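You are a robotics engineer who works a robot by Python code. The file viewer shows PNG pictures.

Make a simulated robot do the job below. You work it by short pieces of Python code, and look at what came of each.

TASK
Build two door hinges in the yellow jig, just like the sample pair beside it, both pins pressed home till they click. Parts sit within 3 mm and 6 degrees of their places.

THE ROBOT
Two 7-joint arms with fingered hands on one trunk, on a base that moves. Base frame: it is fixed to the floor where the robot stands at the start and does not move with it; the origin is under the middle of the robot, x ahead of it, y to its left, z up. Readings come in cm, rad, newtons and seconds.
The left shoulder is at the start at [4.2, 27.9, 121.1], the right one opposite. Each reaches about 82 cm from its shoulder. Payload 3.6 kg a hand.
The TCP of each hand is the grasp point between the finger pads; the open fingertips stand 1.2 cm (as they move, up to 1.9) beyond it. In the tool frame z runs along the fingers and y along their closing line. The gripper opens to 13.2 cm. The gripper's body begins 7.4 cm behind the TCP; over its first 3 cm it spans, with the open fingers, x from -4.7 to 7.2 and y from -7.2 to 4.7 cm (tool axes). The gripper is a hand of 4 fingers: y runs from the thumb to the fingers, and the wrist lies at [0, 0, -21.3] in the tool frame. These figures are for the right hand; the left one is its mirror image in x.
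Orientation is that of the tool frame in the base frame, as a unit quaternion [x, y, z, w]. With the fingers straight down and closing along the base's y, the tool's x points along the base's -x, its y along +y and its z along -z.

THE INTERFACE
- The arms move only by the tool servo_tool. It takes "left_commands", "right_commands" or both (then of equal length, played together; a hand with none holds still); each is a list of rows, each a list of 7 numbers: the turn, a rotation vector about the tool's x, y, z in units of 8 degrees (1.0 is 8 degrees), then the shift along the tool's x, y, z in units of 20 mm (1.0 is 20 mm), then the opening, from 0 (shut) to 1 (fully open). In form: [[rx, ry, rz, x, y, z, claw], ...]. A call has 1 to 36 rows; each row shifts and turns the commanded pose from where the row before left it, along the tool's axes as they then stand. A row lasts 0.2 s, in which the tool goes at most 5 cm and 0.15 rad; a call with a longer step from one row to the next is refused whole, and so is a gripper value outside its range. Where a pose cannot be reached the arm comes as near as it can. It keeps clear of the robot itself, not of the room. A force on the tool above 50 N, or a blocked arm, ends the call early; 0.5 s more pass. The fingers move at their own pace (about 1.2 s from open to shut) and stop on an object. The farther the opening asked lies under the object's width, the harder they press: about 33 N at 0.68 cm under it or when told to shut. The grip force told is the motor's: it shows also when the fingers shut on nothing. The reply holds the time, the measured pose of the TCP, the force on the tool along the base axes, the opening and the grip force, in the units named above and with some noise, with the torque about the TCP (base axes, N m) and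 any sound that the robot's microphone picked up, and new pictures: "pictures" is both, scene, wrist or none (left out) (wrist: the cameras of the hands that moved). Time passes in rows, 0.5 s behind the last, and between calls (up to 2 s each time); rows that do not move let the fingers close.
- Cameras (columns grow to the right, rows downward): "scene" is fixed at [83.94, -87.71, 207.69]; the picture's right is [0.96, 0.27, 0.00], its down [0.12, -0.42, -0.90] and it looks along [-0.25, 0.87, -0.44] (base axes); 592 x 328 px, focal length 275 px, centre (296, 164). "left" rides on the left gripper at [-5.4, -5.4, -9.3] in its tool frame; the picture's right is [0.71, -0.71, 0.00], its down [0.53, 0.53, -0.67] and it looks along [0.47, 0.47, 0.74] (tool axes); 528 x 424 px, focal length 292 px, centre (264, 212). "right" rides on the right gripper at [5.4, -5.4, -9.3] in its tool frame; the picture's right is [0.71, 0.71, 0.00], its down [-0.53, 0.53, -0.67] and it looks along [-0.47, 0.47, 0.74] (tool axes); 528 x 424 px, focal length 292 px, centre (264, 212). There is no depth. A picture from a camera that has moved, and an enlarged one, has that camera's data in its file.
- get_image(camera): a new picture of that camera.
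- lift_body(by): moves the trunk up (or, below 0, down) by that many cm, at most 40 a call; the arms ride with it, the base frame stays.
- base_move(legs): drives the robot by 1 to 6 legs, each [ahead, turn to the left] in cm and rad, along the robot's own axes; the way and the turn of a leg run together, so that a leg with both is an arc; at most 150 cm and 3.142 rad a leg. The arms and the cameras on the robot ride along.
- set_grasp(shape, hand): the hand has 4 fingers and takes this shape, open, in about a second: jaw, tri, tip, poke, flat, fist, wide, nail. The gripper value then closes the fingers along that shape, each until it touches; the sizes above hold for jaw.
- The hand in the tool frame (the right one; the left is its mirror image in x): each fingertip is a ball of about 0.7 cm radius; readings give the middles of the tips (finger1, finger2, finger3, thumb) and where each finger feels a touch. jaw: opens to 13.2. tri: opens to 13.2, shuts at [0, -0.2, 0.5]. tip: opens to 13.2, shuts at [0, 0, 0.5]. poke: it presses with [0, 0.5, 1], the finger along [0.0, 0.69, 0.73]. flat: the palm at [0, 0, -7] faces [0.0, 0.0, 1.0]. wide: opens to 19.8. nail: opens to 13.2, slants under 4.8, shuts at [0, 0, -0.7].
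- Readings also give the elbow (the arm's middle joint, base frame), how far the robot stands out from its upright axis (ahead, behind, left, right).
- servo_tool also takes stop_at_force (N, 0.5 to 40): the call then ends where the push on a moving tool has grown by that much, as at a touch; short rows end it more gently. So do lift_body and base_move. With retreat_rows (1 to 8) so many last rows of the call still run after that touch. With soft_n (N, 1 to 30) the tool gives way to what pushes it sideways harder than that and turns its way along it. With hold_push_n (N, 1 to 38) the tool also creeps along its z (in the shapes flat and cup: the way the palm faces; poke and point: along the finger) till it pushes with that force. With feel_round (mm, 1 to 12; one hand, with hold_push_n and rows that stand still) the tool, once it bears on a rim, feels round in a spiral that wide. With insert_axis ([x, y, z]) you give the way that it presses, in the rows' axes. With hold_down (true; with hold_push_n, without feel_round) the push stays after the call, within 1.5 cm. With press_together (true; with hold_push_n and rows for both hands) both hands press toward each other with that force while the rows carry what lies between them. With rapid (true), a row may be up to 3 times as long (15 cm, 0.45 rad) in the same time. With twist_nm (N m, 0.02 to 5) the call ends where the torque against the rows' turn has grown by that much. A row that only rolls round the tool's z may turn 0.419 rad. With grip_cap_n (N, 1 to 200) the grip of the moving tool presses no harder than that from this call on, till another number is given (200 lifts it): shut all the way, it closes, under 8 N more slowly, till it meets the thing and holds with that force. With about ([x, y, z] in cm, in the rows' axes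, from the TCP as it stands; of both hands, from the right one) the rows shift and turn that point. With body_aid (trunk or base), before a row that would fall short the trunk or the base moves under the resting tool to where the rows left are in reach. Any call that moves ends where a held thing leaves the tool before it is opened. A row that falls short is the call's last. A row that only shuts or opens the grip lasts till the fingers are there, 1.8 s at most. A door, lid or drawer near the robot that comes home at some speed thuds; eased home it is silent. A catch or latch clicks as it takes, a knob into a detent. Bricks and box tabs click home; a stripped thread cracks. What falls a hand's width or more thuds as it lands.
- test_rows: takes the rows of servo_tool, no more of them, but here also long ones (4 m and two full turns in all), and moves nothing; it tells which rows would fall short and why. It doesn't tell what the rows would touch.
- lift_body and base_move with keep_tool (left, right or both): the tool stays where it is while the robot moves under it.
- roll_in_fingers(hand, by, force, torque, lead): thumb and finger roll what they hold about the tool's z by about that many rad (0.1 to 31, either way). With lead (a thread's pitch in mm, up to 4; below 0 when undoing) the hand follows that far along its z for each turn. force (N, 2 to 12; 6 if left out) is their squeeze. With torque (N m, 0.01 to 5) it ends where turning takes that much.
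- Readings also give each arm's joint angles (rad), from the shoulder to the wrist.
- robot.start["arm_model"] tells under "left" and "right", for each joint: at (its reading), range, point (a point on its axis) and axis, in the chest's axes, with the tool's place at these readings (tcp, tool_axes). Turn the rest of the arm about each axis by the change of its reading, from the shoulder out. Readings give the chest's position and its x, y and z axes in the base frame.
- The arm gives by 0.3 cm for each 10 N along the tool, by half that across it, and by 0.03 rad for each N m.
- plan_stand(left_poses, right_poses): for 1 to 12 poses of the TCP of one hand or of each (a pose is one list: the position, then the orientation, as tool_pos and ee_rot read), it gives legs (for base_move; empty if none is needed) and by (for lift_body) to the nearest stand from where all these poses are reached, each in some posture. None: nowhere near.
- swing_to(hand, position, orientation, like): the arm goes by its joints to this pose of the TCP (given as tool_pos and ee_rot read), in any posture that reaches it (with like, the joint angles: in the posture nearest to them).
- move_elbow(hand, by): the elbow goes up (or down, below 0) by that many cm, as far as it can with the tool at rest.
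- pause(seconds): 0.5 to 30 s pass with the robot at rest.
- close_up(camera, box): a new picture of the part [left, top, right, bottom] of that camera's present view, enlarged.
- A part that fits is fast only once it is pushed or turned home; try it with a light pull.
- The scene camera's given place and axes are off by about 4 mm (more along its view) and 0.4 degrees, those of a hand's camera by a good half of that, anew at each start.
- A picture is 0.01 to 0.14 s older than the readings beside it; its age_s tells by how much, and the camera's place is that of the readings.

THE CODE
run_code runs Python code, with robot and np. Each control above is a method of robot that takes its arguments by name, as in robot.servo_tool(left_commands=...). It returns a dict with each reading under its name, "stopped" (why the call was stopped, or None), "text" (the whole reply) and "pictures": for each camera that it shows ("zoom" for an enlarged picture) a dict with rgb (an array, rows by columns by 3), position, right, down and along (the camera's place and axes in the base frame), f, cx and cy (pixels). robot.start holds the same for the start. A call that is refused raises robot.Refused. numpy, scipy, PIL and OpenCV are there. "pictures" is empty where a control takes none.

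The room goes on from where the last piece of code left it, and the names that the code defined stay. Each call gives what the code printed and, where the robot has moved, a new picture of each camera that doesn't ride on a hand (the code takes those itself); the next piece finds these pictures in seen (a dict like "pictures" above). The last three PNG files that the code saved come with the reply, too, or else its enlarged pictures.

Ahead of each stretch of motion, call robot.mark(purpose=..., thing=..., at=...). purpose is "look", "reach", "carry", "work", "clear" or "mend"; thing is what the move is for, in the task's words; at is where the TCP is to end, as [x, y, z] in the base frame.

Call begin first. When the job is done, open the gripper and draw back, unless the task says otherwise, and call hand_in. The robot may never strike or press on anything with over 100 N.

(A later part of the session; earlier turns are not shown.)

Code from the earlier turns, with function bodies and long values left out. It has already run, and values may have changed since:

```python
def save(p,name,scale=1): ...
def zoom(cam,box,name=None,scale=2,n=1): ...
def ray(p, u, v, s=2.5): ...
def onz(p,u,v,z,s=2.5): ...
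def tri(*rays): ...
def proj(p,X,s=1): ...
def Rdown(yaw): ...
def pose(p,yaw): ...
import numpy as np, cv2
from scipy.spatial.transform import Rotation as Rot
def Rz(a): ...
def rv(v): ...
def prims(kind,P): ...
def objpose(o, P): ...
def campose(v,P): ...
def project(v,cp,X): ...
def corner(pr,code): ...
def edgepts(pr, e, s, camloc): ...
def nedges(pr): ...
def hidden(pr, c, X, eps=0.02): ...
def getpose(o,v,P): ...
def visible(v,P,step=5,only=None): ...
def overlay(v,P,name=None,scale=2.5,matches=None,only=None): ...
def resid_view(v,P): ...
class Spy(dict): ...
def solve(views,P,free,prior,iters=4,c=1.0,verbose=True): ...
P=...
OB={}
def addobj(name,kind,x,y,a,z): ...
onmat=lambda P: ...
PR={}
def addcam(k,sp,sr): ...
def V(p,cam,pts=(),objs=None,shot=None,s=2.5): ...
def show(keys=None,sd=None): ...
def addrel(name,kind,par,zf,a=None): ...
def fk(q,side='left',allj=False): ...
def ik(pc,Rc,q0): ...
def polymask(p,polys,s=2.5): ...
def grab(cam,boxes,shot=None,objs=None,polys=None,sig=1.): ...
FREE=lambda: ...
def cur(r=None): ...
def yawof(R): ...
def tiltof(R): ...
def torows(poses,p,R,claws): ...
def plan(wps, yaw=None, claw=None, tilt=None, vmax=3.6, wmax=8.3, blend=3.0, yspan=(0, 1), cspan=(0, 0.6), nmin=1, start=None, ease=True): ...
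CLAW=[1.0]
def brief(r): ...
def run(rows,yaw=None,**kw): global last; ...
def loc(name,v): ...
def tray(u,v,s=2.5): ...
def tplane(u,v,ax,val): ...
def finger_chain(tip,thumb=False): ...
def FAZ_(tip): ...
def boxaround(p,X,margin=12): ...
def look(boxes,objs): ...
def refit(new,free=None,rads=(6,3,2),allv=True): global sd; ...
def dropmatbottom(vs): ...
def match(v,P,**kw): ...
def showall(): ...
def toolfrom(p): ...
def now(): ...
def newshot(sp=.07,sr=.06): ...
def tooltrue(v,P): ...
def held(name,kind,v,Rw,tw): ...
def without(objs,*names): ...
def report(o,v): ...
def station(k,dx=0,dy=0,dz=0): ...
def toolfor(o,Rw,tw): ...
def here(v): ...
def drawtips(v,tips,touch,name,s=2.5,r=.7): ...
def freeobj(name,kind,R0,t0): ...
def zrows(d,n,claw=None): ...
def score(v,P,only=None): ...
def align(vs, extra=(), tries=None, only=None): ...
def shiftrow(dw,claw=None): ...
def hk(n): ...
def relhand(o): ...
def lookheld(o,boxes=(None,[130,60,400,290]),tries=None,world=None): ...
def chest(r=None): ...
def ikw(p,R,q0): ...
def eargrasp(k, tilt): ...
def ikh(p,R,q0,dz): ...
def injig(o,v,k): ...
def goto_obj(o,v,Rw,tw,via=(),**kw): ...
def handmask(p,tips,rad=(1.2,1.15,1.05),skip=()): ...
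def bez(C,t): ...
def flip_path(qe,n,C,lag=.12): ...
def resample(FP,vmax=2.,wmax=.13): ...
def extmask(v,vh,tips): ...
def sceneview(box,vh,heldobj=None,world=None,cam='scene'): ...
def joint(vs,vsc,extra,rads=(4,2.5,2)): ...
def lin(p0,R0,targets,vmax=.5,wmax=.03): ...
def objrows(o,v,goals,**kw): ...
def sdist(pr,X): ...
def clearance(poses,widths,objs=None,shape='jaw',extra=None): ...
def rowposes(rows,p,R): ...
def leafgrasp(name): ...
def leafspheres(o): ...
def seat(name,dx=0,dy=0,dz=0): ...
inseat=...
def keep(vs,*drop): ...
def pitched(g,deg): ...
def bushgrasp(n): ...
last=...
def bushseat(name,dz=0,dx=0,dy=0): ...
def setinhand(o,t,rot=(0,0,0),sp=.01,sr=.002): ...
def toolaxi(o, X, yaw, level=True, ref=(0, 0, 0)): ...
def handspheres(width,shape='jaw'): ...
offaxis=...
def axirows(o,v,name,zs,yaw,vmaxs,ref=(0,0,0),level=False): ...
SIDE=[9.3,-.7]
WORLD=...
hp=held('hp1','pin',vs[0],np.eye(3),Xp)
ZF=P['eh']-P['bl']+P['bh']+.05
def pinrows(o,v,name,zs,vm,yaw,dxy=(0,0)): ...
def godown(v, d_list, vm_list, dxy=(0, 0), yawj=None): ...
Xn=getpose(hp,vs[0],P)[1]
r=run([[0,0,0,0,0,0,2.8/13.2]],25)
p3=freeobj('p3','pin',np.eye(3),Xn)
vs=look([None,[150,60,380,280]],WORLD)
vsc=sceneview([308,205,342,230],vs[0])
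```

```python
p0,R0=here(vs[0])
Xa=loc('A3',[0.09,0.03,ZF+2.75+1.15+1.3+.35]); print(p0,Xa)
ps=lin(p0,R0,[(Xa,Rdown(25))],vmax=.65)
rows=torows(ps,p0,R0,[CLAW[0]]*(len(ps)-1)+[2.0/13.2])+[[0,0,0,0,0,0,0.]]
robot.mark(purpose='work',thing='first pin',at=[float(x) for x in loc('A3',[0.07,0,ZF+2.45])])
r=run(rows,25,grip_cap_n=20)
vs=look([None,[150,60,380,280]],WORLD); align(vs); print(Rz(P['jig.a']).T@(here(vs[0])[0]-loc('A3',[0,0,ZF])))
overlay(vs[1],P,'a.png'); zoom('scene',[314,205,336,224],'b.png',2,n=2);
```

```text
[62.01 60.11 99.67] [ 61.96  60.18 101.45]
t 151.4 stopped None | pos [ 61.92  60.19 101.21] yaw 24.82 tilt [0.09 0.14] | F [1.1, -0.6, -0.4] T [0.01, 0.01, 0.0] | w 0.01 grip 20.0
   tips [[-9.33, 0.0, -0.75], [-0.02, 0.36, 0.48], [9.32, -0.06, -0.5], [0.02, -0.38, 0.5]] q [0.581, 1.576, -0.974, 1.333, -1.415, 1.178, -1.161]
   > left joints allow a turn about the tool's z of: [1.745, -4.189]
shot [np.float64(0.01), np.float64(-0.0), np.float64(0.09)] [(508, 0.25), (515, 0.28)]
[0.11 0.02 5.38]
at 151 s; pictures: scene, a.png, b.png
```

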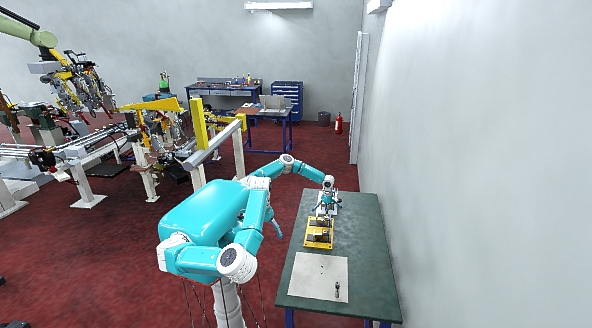

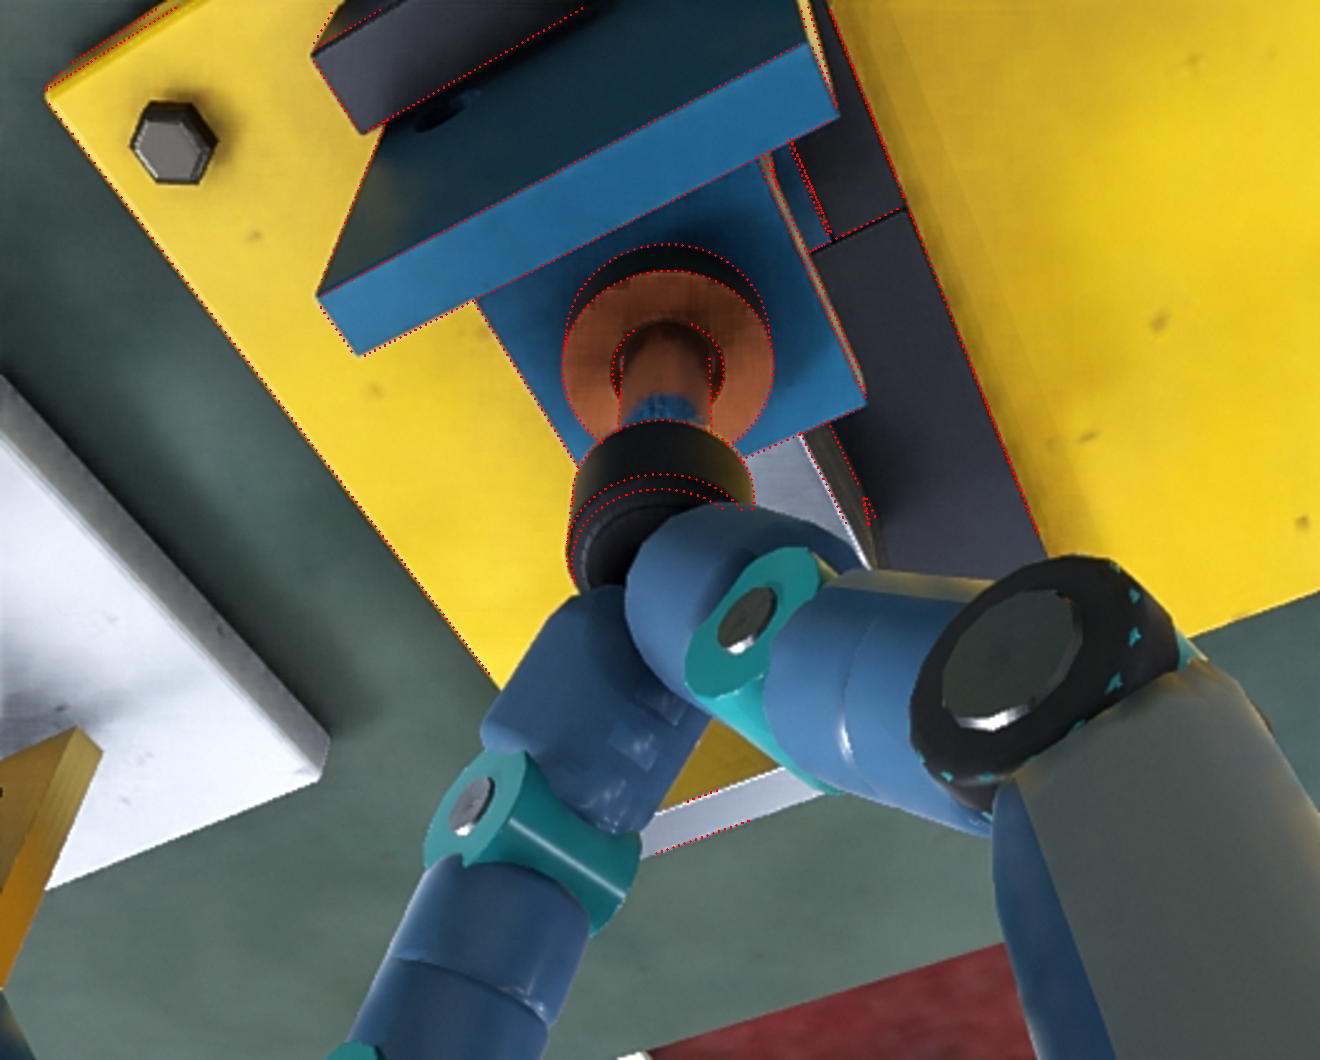

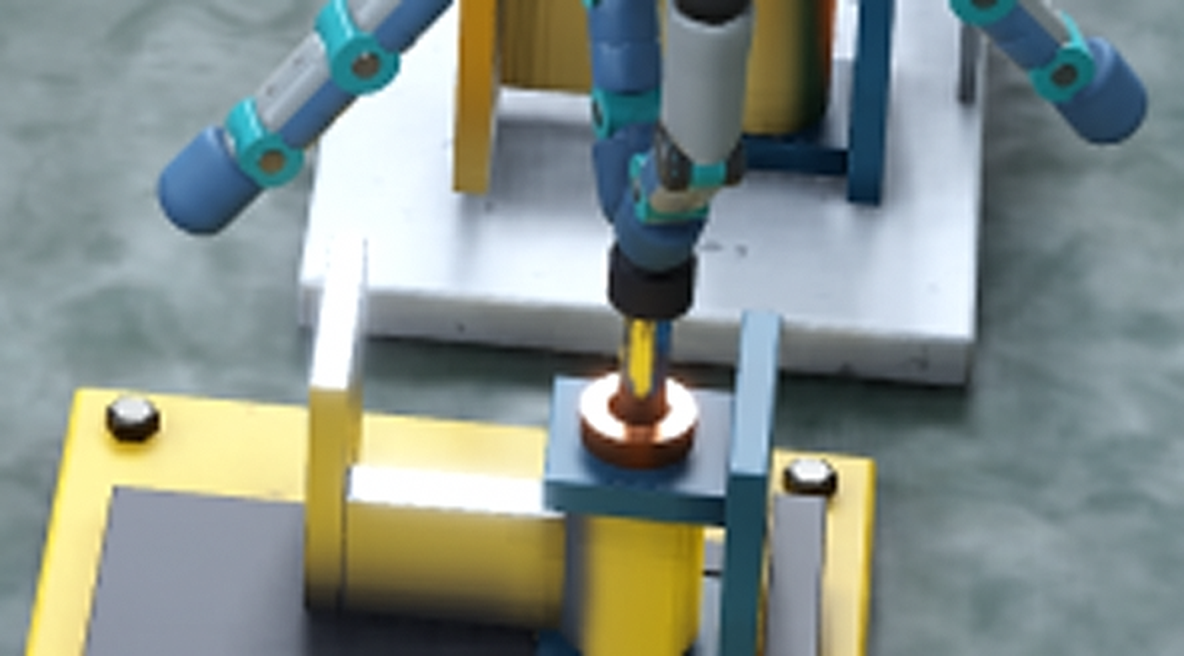

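```python
sh=Rz(P['jig.a'])@np.array([-.045,-.008,0])
rows=zrows(0,2)+[shiftrow(sh)]*3+zrows(0,9)
r=run(rows,25,hold_push_n=20)
print([l for l in r['text'].split('\n') if 'sound' in l or 'click' in l or 'went' in l])
vs=look([None,[150,60,380,280]],without('p3') if False else [o for o in WORLD if o['name']!='p3']); align(vs); print(Rz(P['jig.a']).T@(here(vs[0])[0]-loc('A3',[0,0,ZF])))
overlay(vs[1],P,'a.png'); zoom('scene',[314,207,336,226],'b.png',2,n=2);
```

```text
t 154.5 stopped None | pos [61.68 60.19 98.16] yaw 24.82 tilt [0.34 0.07] | F [-1.0, 0.7, 10.7] T [0.05, -0.01, -0.03] | w 0.01 grip 19.9
   tips [[-7.49, -0.01, 0.32], [0.0, 0.32, 0.49], [7.66, 0.01, 0.38], [0.11, -0.3, 0.51]] q [0.552, 1.522, -0.99, 1.292, -1.438, 1.124, -1.169]
   > left_mean force: [-1.24, 0.55, 10.4]
   > left joints allow a turn about the tool's z of: [1.745, -4.189]
   > heard: snap
[]
shot [np.float64(0.01), np.float64(0.01), np.float64(0.01)] [(490, 0.23), (554, 0.25)]
[-0.08  0.09  2.32]
at 154 s; pictures: scene, a.png, b.png
```

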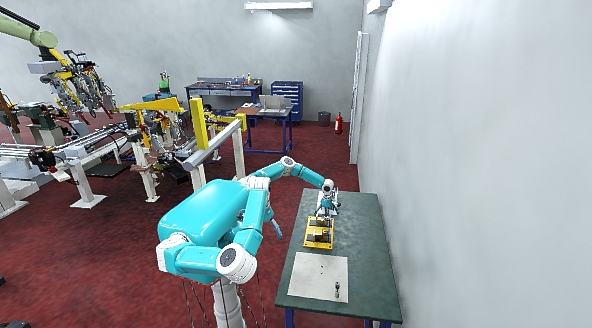

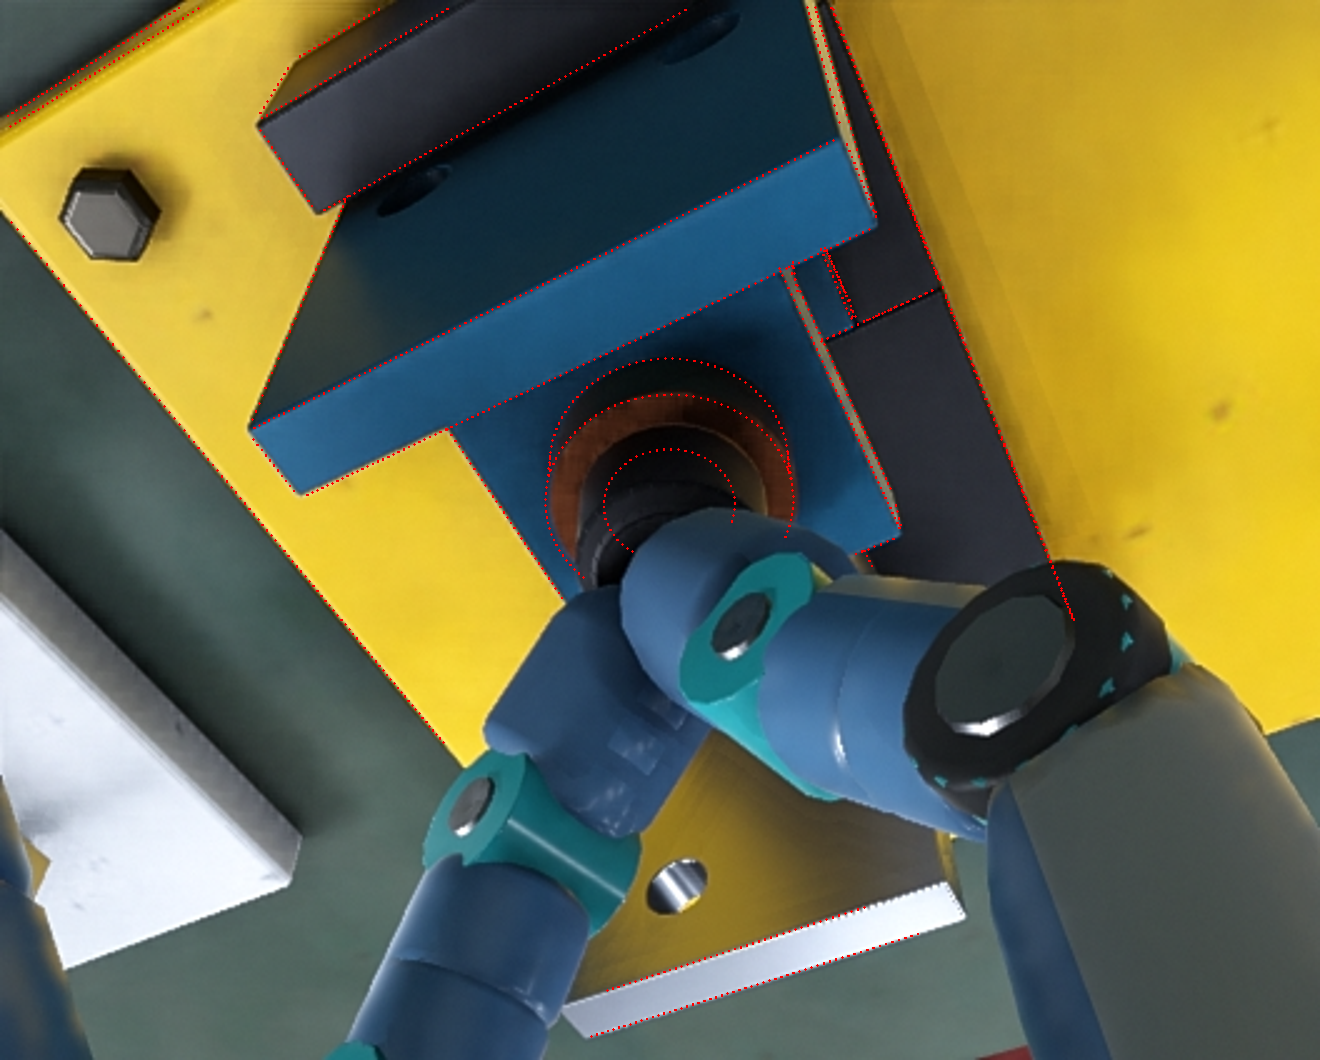

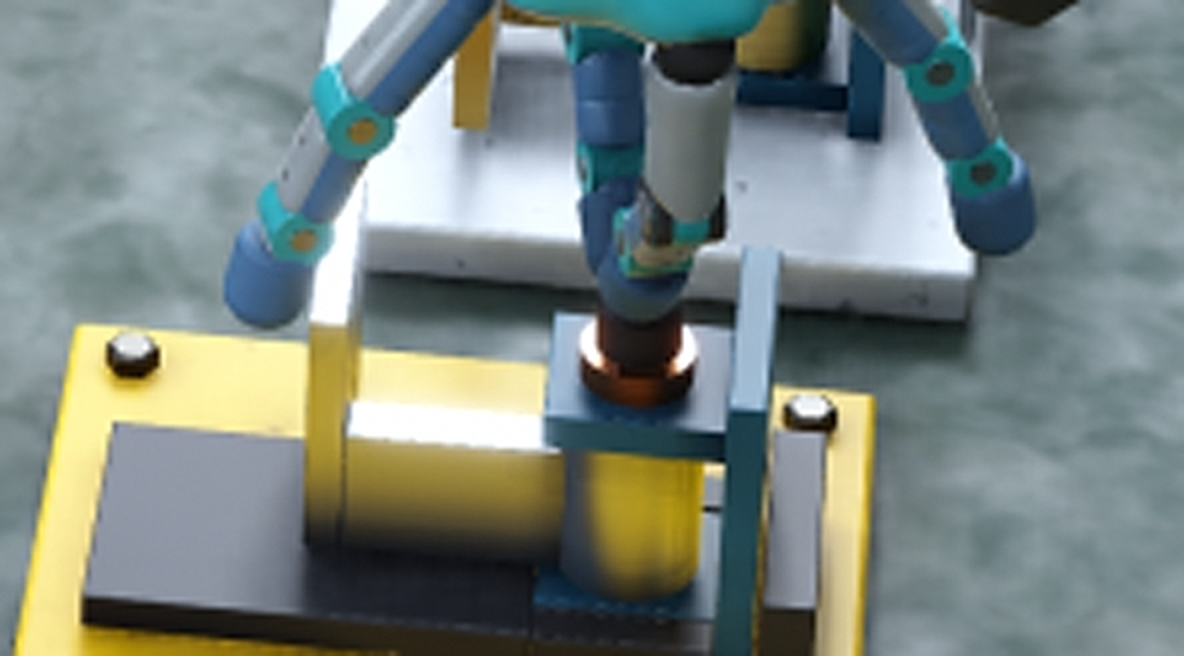

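```python
P['p3.0'],P['p3.1'],P['p3.2']=loc('A3',[.04,0,ZF-.05]); P['p3.3']=P['p3.4']=0.
p0,R0=here(vs[0])
Xu=loc('A3',[.03,.02,ZF+2.75]); Xg=loc('A3',[.03,.02,ZF+1.38])
rows=torows([(Xu,R0),(Xu,R0),((Xu+Xg)/2,R0),(Xg,R0)],p0,R0,[0,2.8/13.2,2.8/13.2,2.8/13.2])
robot.mark(purpose='work',thing='first pin',at=[float(x) for x in Xg])
r=run(rows,25,grip_cap_n=8)
vs=look([None,[150,60,380,280]],WORLD)
for i in range(3): PR['p3.%d'%i]=(P['p3.%d'%i],.1)
PR['p3.3']=PR['p3.4']=(0,.005)
align(vs,hk('p3')+['S3.x','S3.y','S3.a']); print(Rz(P['jig.a']).T@(here(vs[0])[0]-loc('A3',[0,0,ZF]))); offaxis(p3,vs[0],'A3',ZF); inseat(OB['S3'],vs[0],'A3')
overlay(vs[1],P,'a.png')
```

```text
t 156.1 stopped None | pos [61.82 60.11 96.64] yaw 24.71 tilt [0.06 0.25] | F [0.7, 0.2, 0.2] T [0.03, 0.03, 0.0] | w 2.82 grip 0.0
   tips [[-9.55, -0.03, -1.01], [0.0, 2.14, 0.54], [9.63, -0.02, -1.0], [0.04, -2.12, 0.53]] q [0.545, 1.491, -0.997, 1.269, -1.45, 1.11, -1.171]
   > left joints allow a turn about the tool's z of: [1.745, -4.189]
shot [np.float64(-0.0), np.float64(-0.0), np.float64(-0.01)] [(497, 0.26), (649, 0.41)]
[ 0.03 -0.12  0.8 ]
p3 off axis of A3 [-0.02 -0.01 -0.07] lean [-0.06 -0.07]
S3 off seat in A3 [ 0.05 -0.02  0.06] yaw 0.42 tilt [0. 0.]
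at 156 s; pictures: scene, a.png
```

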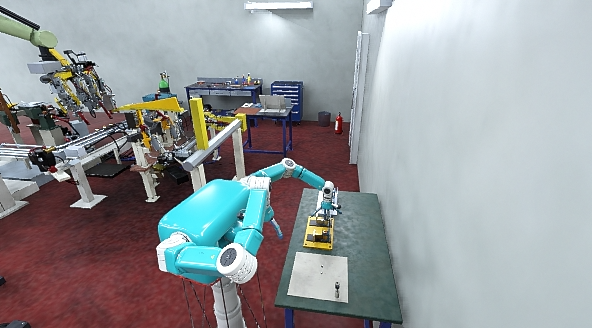

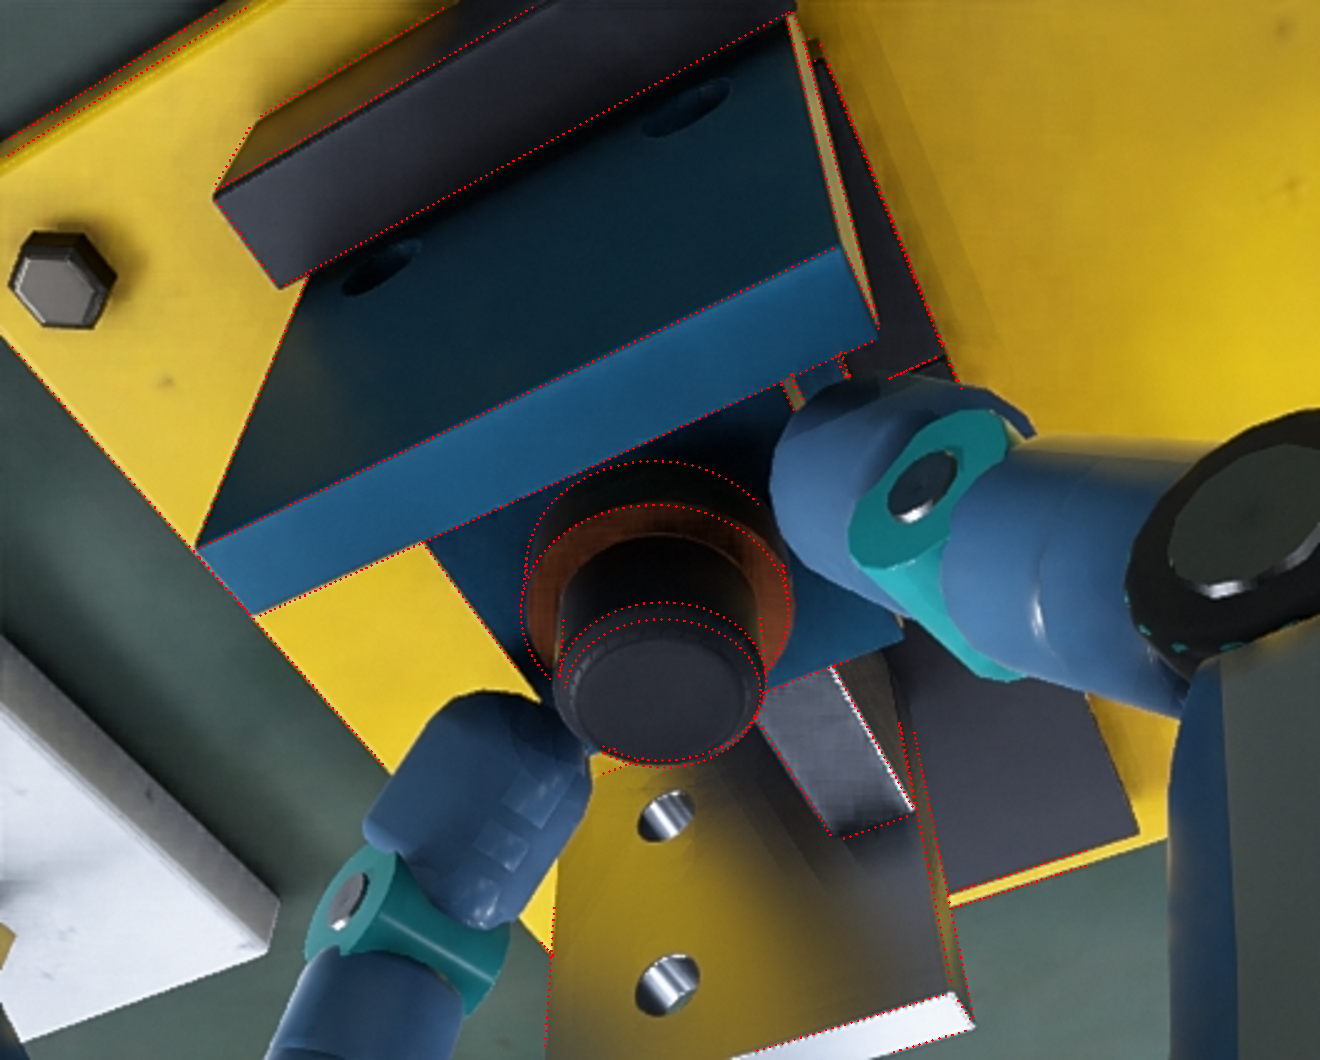

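```python
r=run([shiftrow(Rz(P['jig.a'])@np.array([-.03,.1,.58])),[0,0,0,0,0,0,0.]],25,grip_cap_n=8)
def bracketlift(name,pin):
    v=look([None,[150,60,380,280]],WORLD)
    # fit the shot on the jig alone, then the heights of bracket, bush and pin
    return v
v0=look([None,[150,60,380,280]],WORLD); align(v0); z0=here(v0[0])[0]; print(Rz(P['jig.a']).T@(z0-loc('A3',[0,0,ZF])))
im0=zoom('left',[200,110,340,250],'b.png',2,n=2)
assert .9<last['left_gripper_width']<1.6
r=run(zrows(-.27,3)+zrows(0,2),25,stop_at_force=4)
im1=zoom('left',[200,110,340,250],'c.png',2,n=2)
v1=look([None,[150,60,380,280]],WORLD); overlay(v1[0],P,'a.png')
```

```text
t 158.4 stopped None | pos [61.79 60.21 97.13] yaw 24.71 tilt [0.06 0.25] | F [-0.5, -1.7, 0.1] T [-0.06, 0.0, 0.05] | w 1.36 grip 8.1
   tips [[-7.84, 0.05, 0.28], [0.02, 1.38, 0.49], [7.89, 0.01, 0.2], [-0.05, -1.34, 0.5]] q [0.546, 1.503, -0.993, 1.272, -1.443, 1.117, -1.176]
   > left_touch: [-, [-0.1, 0.91, 0.51], -, [-0.11, -0.85, 0.53]]
   > left joints allow a turn about the tool's z of: [1.745, -4.189]
shot [np.float64(0.04), np.float64(0.08), np.float64(-0.03)] [(446, 0.28), (585, 0.52)]
[-0.03  0.03  1.34]
t 160.0 stopped stopped in row 5 (left hand): the force on the tool changed by as much as was asked; the commanded pose now lies on the row's line, as far along as the tool got | pos [61.8  60.21 97.18] yaw 24.71 tilt [0.09 0.14] | F [-0.7, -1.1, -1.0] T [-0.04, -0.02, -0.01] | w 1.32 grip 8.0
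   tips [[-7.63, 0.02, 0.37], [0.02, 1.38, 0.49], [7.56, 0.03, 0.48], [-0.05, -1.34, 0.5]] q [0.546, 1.504, -0.991, 1.276, -1.443, 1.115, -1.173]
   > left_mean force: [-1.03, -2.14, -1.85]
   > left_touch: [-, [-0.16, 0.93, 0.5], -, [-0.03, -0.91, 0.49]]
   > left joints allow a turn about the tool's z of: [1.745, -4.189]
   > stopped in row 5 (left hand): the force on the tool changed by as much as was asked; the commanded pose now lies on the row's line, as far along as the tool got
at 160 s; pictures: scene, b.png, c.png, a.png
```

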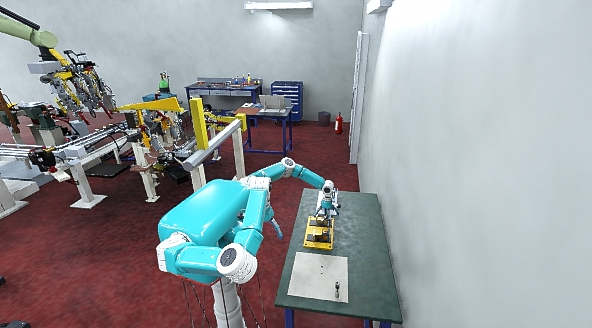

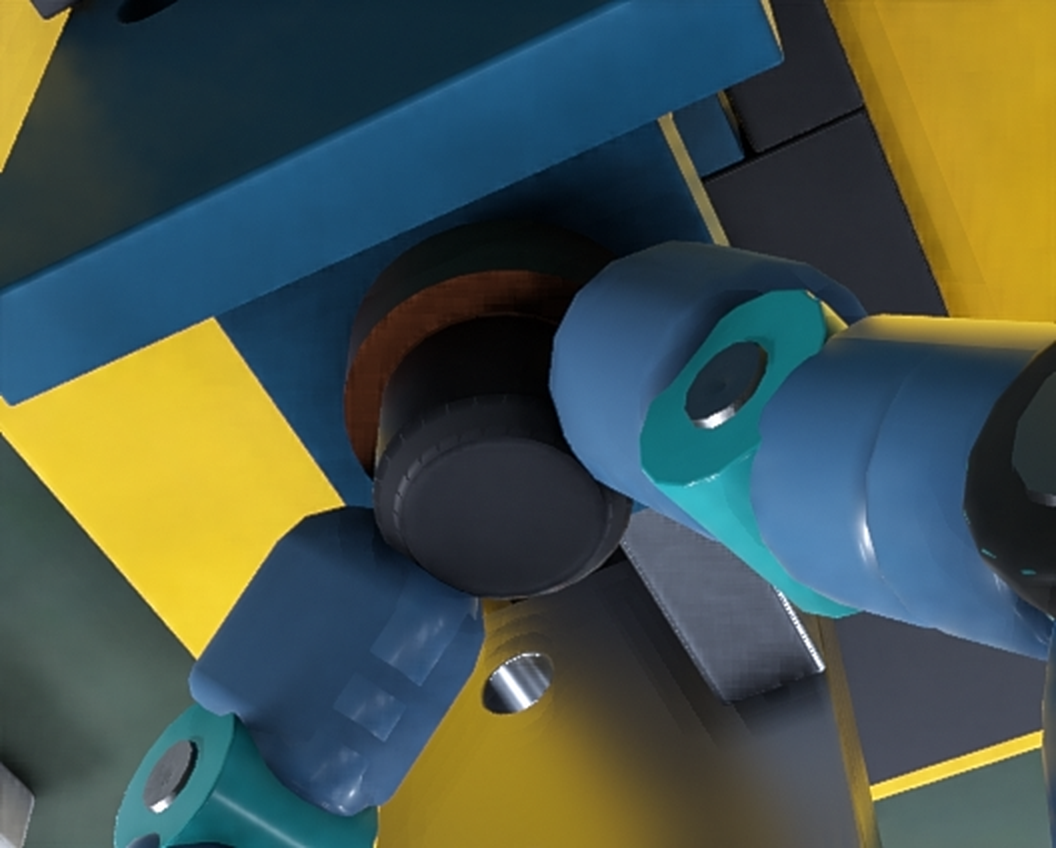

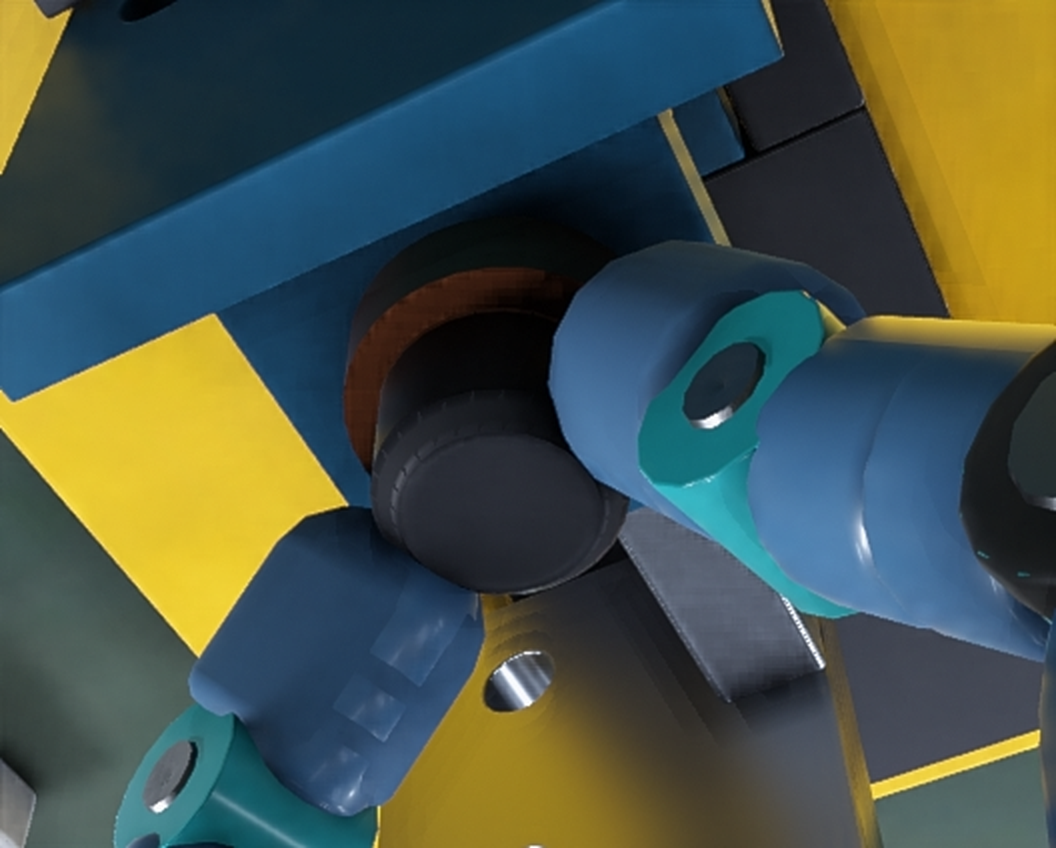

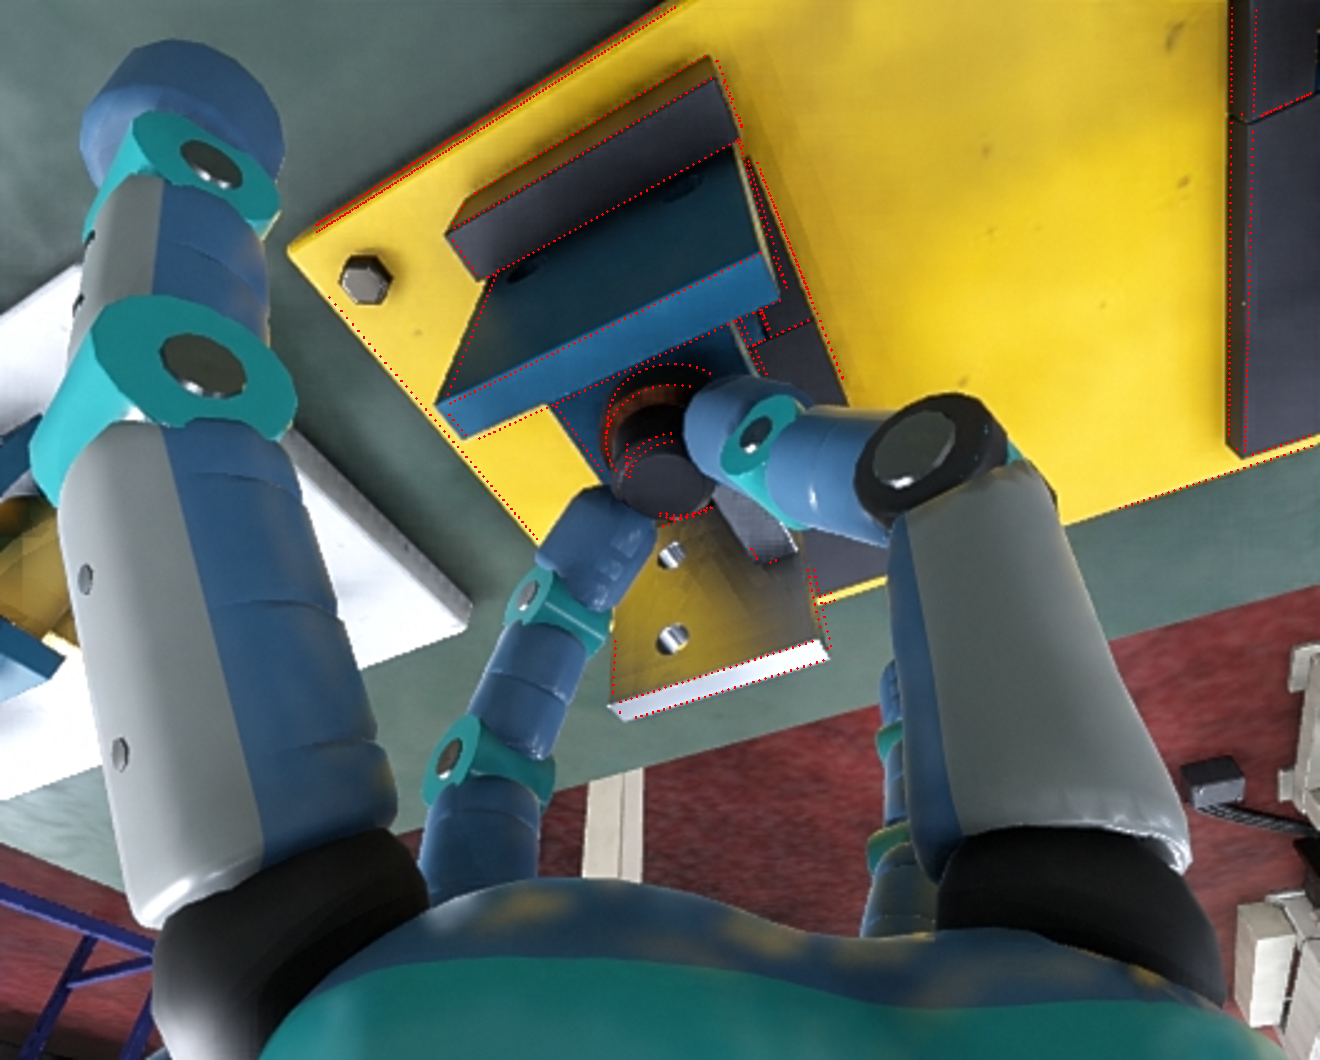

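```python
Xp=getpose(OB['p1'],None,P)[1]; print(Xp)
p0,R0=cur(); Xh=Xp+[0,0,1.35+1.6]
CLAW[0]=3.0/13.2
rows,y=plan([p0+[0,0,4.2],[Xh[0]-.6,Xh[1]+3,101],Xh],yaw=-11,claw=3.0/13.2,yspan=(.12,.9),blend=[2.5,2.5])
ps=rowposes(rows,p0,R0); SIDE[:]=[9.5,-.9]; c=clearance(ps,[3.0]*len(ps),shape='tip'); print(c,len(rows))
t=robot.test_rows(left_commands=rows+zrows(1.6,2)+zrows(-10.5,4)); print(t['text'])
t=robot.test_rows(left_commands=rows+zrows(1.6,2)+zrows(-6,4)); print(t['text'])
```

```text
[76.85  7.44 94.98]
{'A3': (1.31, 0), 'S3': (3.13, 0), 'b3': (1.55, 0), 'p3': (1.04, 0), 'B3': (3.46, 6), 'p1': (1.27, 18)} 19
every row is in reach
left fingertips at the last pose, as now bent (base frame): [[84.4, 6.0, 106.4], [77.2, 8.7, 106.3], [69.5, 8.9, 106.5], [76.7, 6.1, 106.3]]
every row is in reach
left fingertips at the last pose, as now bent (base frame): [[84.4, 6.0, 101.9], [77.2, 8.7, 101.9], [69.5, 8.9, 102.0], [76.7, 6.1, 101.9]]
at 160 s; pictures: scene
```

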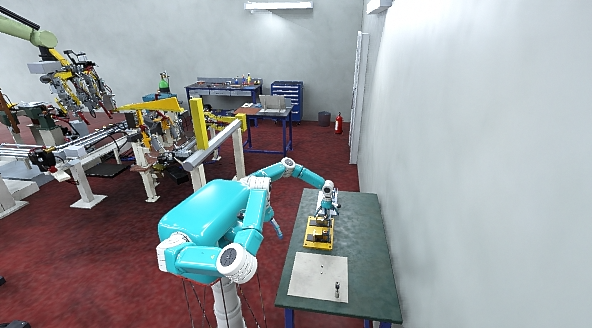

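```python
robot.mark(purpose='clear',thing='first pin',at=[float(x) for x in p0])
r=run([[0,0,0,0,0,0,3.0/13.2]],25)
assert all(x is None or x=='-' or (hasattr(x,'__len__') and len(x)==0) for x in (last.get('left_touch') or [])), last.get('left_touch')
robot.mark(purpose='reach',thing='second pin',at=[float(x) for x in Xp+[0,0,1.35]])
r=run(rows,y)
vs=look([None,[130,40,400,290],[225,100,330,200]],WORLD)
align(vs,['h1.x','h1.y']); Xp=getpose(OB['p1'],vs[0],P)[1]; print(Xp,here(vs[0])[0])
overlay(vs[1],P,'a.png'); zoom('scene',[300,205,345,250],'b.png',2,n=2);
```

```text
t 161.5 stopped None | pos [61.79 60.2  97.17] yaw 24.71 tilt [0.06 0.25] | F [-0.3, -1.6, -0.4] T [-0.02, 0.02, -0.03] | w 2.93 grip 0.1
   tips [[-9.44, 0.02, -0.74], [-0.08, 2.14, 0.47], [9.16, -0.02, -0.59], [0.03, -2.21, 0.63]] q [0.546, 1.503, -0.991, 1.276, -1.443, 1.117, -1.175]
   > left_mean force: [-0.12, -0.16, -0.08]
   > left joints allow a turn about the tool's z of: [1.745, -4.189]
t 165.8 stopped None | pos [77.01  7.44 98.05] yaw -10.91 tilt [-0.09  0.24] | F [0.2, -0.2, -0.5] T [0.01, -0.02, -0.02] | w 2.93 grip 0.0
   tips [[-9.44, 0.02, -0.74], [-0.08, 2.14, 0.47], [9.36, -0.03, -0.77], [0.03, -2.21, 0.63]] q [1.227, 0.368, -1.176, 0.876, -1.84, 1.419, -0.949]
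   > left joints allow a turn about the tool's z of: [1.92, -4.014]
shot [np.float64(0.1), np.float64(-0.04), np.float64(0.16)] [(221, 0.24), (261, 0.32), (316, 0.62)]
[76.86  7.48 94.98] [76.96  7.43 98.06]
at 166 s; pictures: scene, a.png, b.png
```

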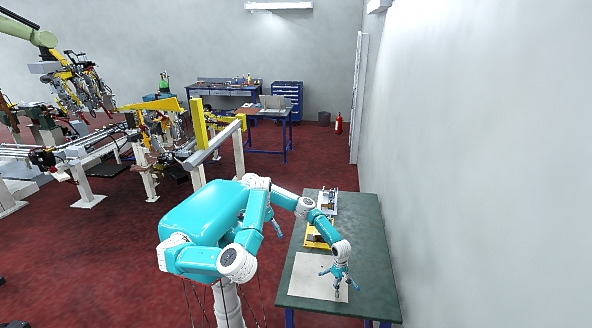

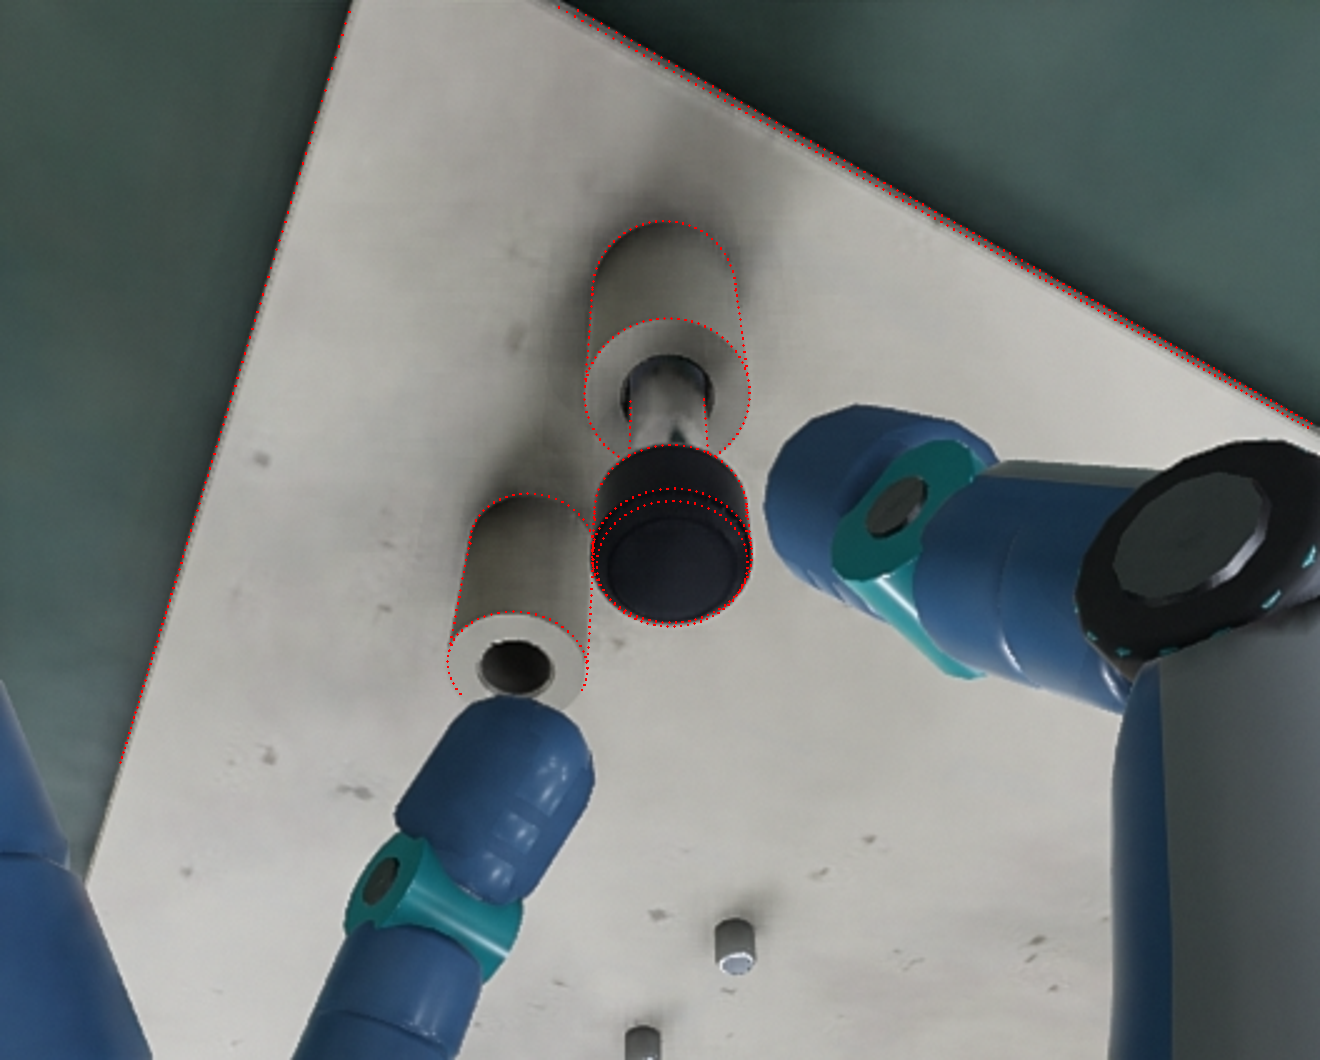

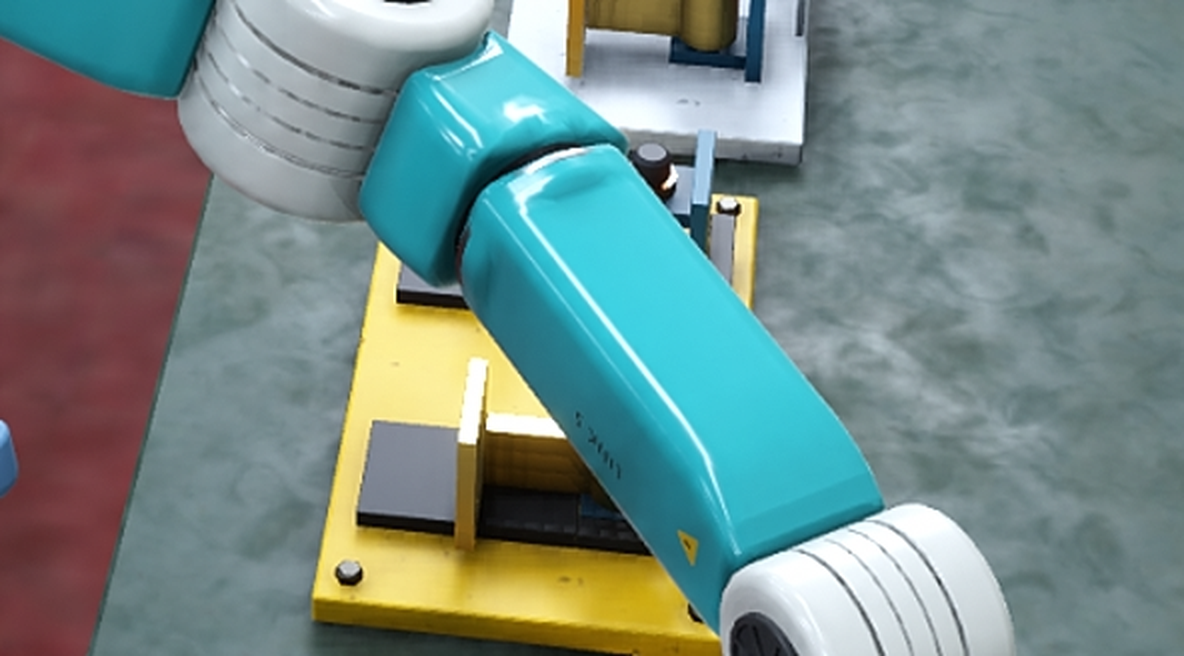

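```python
p0,R0=here(vs[0]); Xg=Xp+[0,0,1.32]
ps=lin(p0,R0,[(Xg+[0,0,.7],Rdown(-11)),(Xg,Rdown(-11))],vmax=.6)
rows=torows(ps,p0,R0,np.linspace(3.0,2.6,len(ps))/13.2)
r=run(rows,-11)
vs=look([None,[130,40,400,290]],WORLD); align(vs)
Rt,tt=tooltrue(vs[0],P); d=Rt.T@(Xp-tt); print('pin origin in tool',d, tiltof(Rot.from_matrix(Rt))*57.3)
if np.hypot(d[0],d[1])<.13 and 1.15<d[2]<1.45:
    r=run([[0,0,0,0,0,0,0.]],-11,grip_cap_n=8)
    WORLD[:]=[o for o in WORLD if o['name']!='p1']
    vs=look([None,[130,40,400,290]],WORLD)
    hp=held('hp2','pin',vs[0],np.eye(3),Xp); setinhand(hp,d,sp=.1,sr=.02); PR['hp2.2']=(d[2],.02); PR['hp2.5']=(0,.001)
    for v in vs: v['objs']=WORLD+[hp]
    align(vs,hk('hp2')); print(relhand(hp)); report(hp,vs[0])
overlay(vs[1],P,'a.png')
```

```text
t 167.7 stopped None | pos [76.79  7.47 96.14] yaw -10.91 tilt [ 0.09 -0.24] | F [0.2, 0.7, 0.2] T [0.0, 0.04, -0.01] | w 2.54 grip 0.0
   tips [[-9.52, -0.03, -0.81], [-0.01, 2.03, 0.47], [9.18, 0.0, -0.44], [0.07, -1.86, 0.51]] q [1.204, 0.353, -1.192, 0.857, -1.857, 1.382, -0.951]
   > left joints allow a turn about the tool's z of: [1.92, -4.014]
shot [np.float64(0.12), np.float64(0.09), np.float64(0.08)] [(187, 0.24), (236, 0.24)]
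pin origin in tool [-0.08  0.02  1.29] [ 0.05 -0.27  0.  ]
t 169.0 stopped None | pos [76.77  7.42 96.17] yaw -10.91 tilt [ 0.09 -0.24] | F [-0.6, 0.3, 0.2] T [0.02, 0.01, 0.01] | w 1.47 grip 8.6
   tips [[-8.71, -0.03, -0.24], [-0.04, 1.41, 0.51], [8.76, 0.01, -0.27], [-0.02, -1.16, 0.43]] q [1.206, 0.351, -1.192, 0.857, -1.855, 1.384, -0.951]
   > left_mean force: [0.11, 0.08, -0.01]
   > left_touch: [-, [-0.09, 1.08, 0.5], -, [-0.14, -0.81, 0.52]]
   > left joints allow a turn about the tool's z of: [1.92, -4.014]
shot [np.float64(0.12), np.float64(0.07), np.float64(0.09)] [(168, 0.22), (192, 0.22)]
(array([-0.09,  0.14,  1.29]), array([ 0.88,  0.89, -0.  ]))
hp2 at [76.88  7.54 95.  ] yaw 0.03 tilt [-0.7   1.04] | in tool [-0.09  0.14  1.29]
at 169 s; pictures: scene, a.png
```

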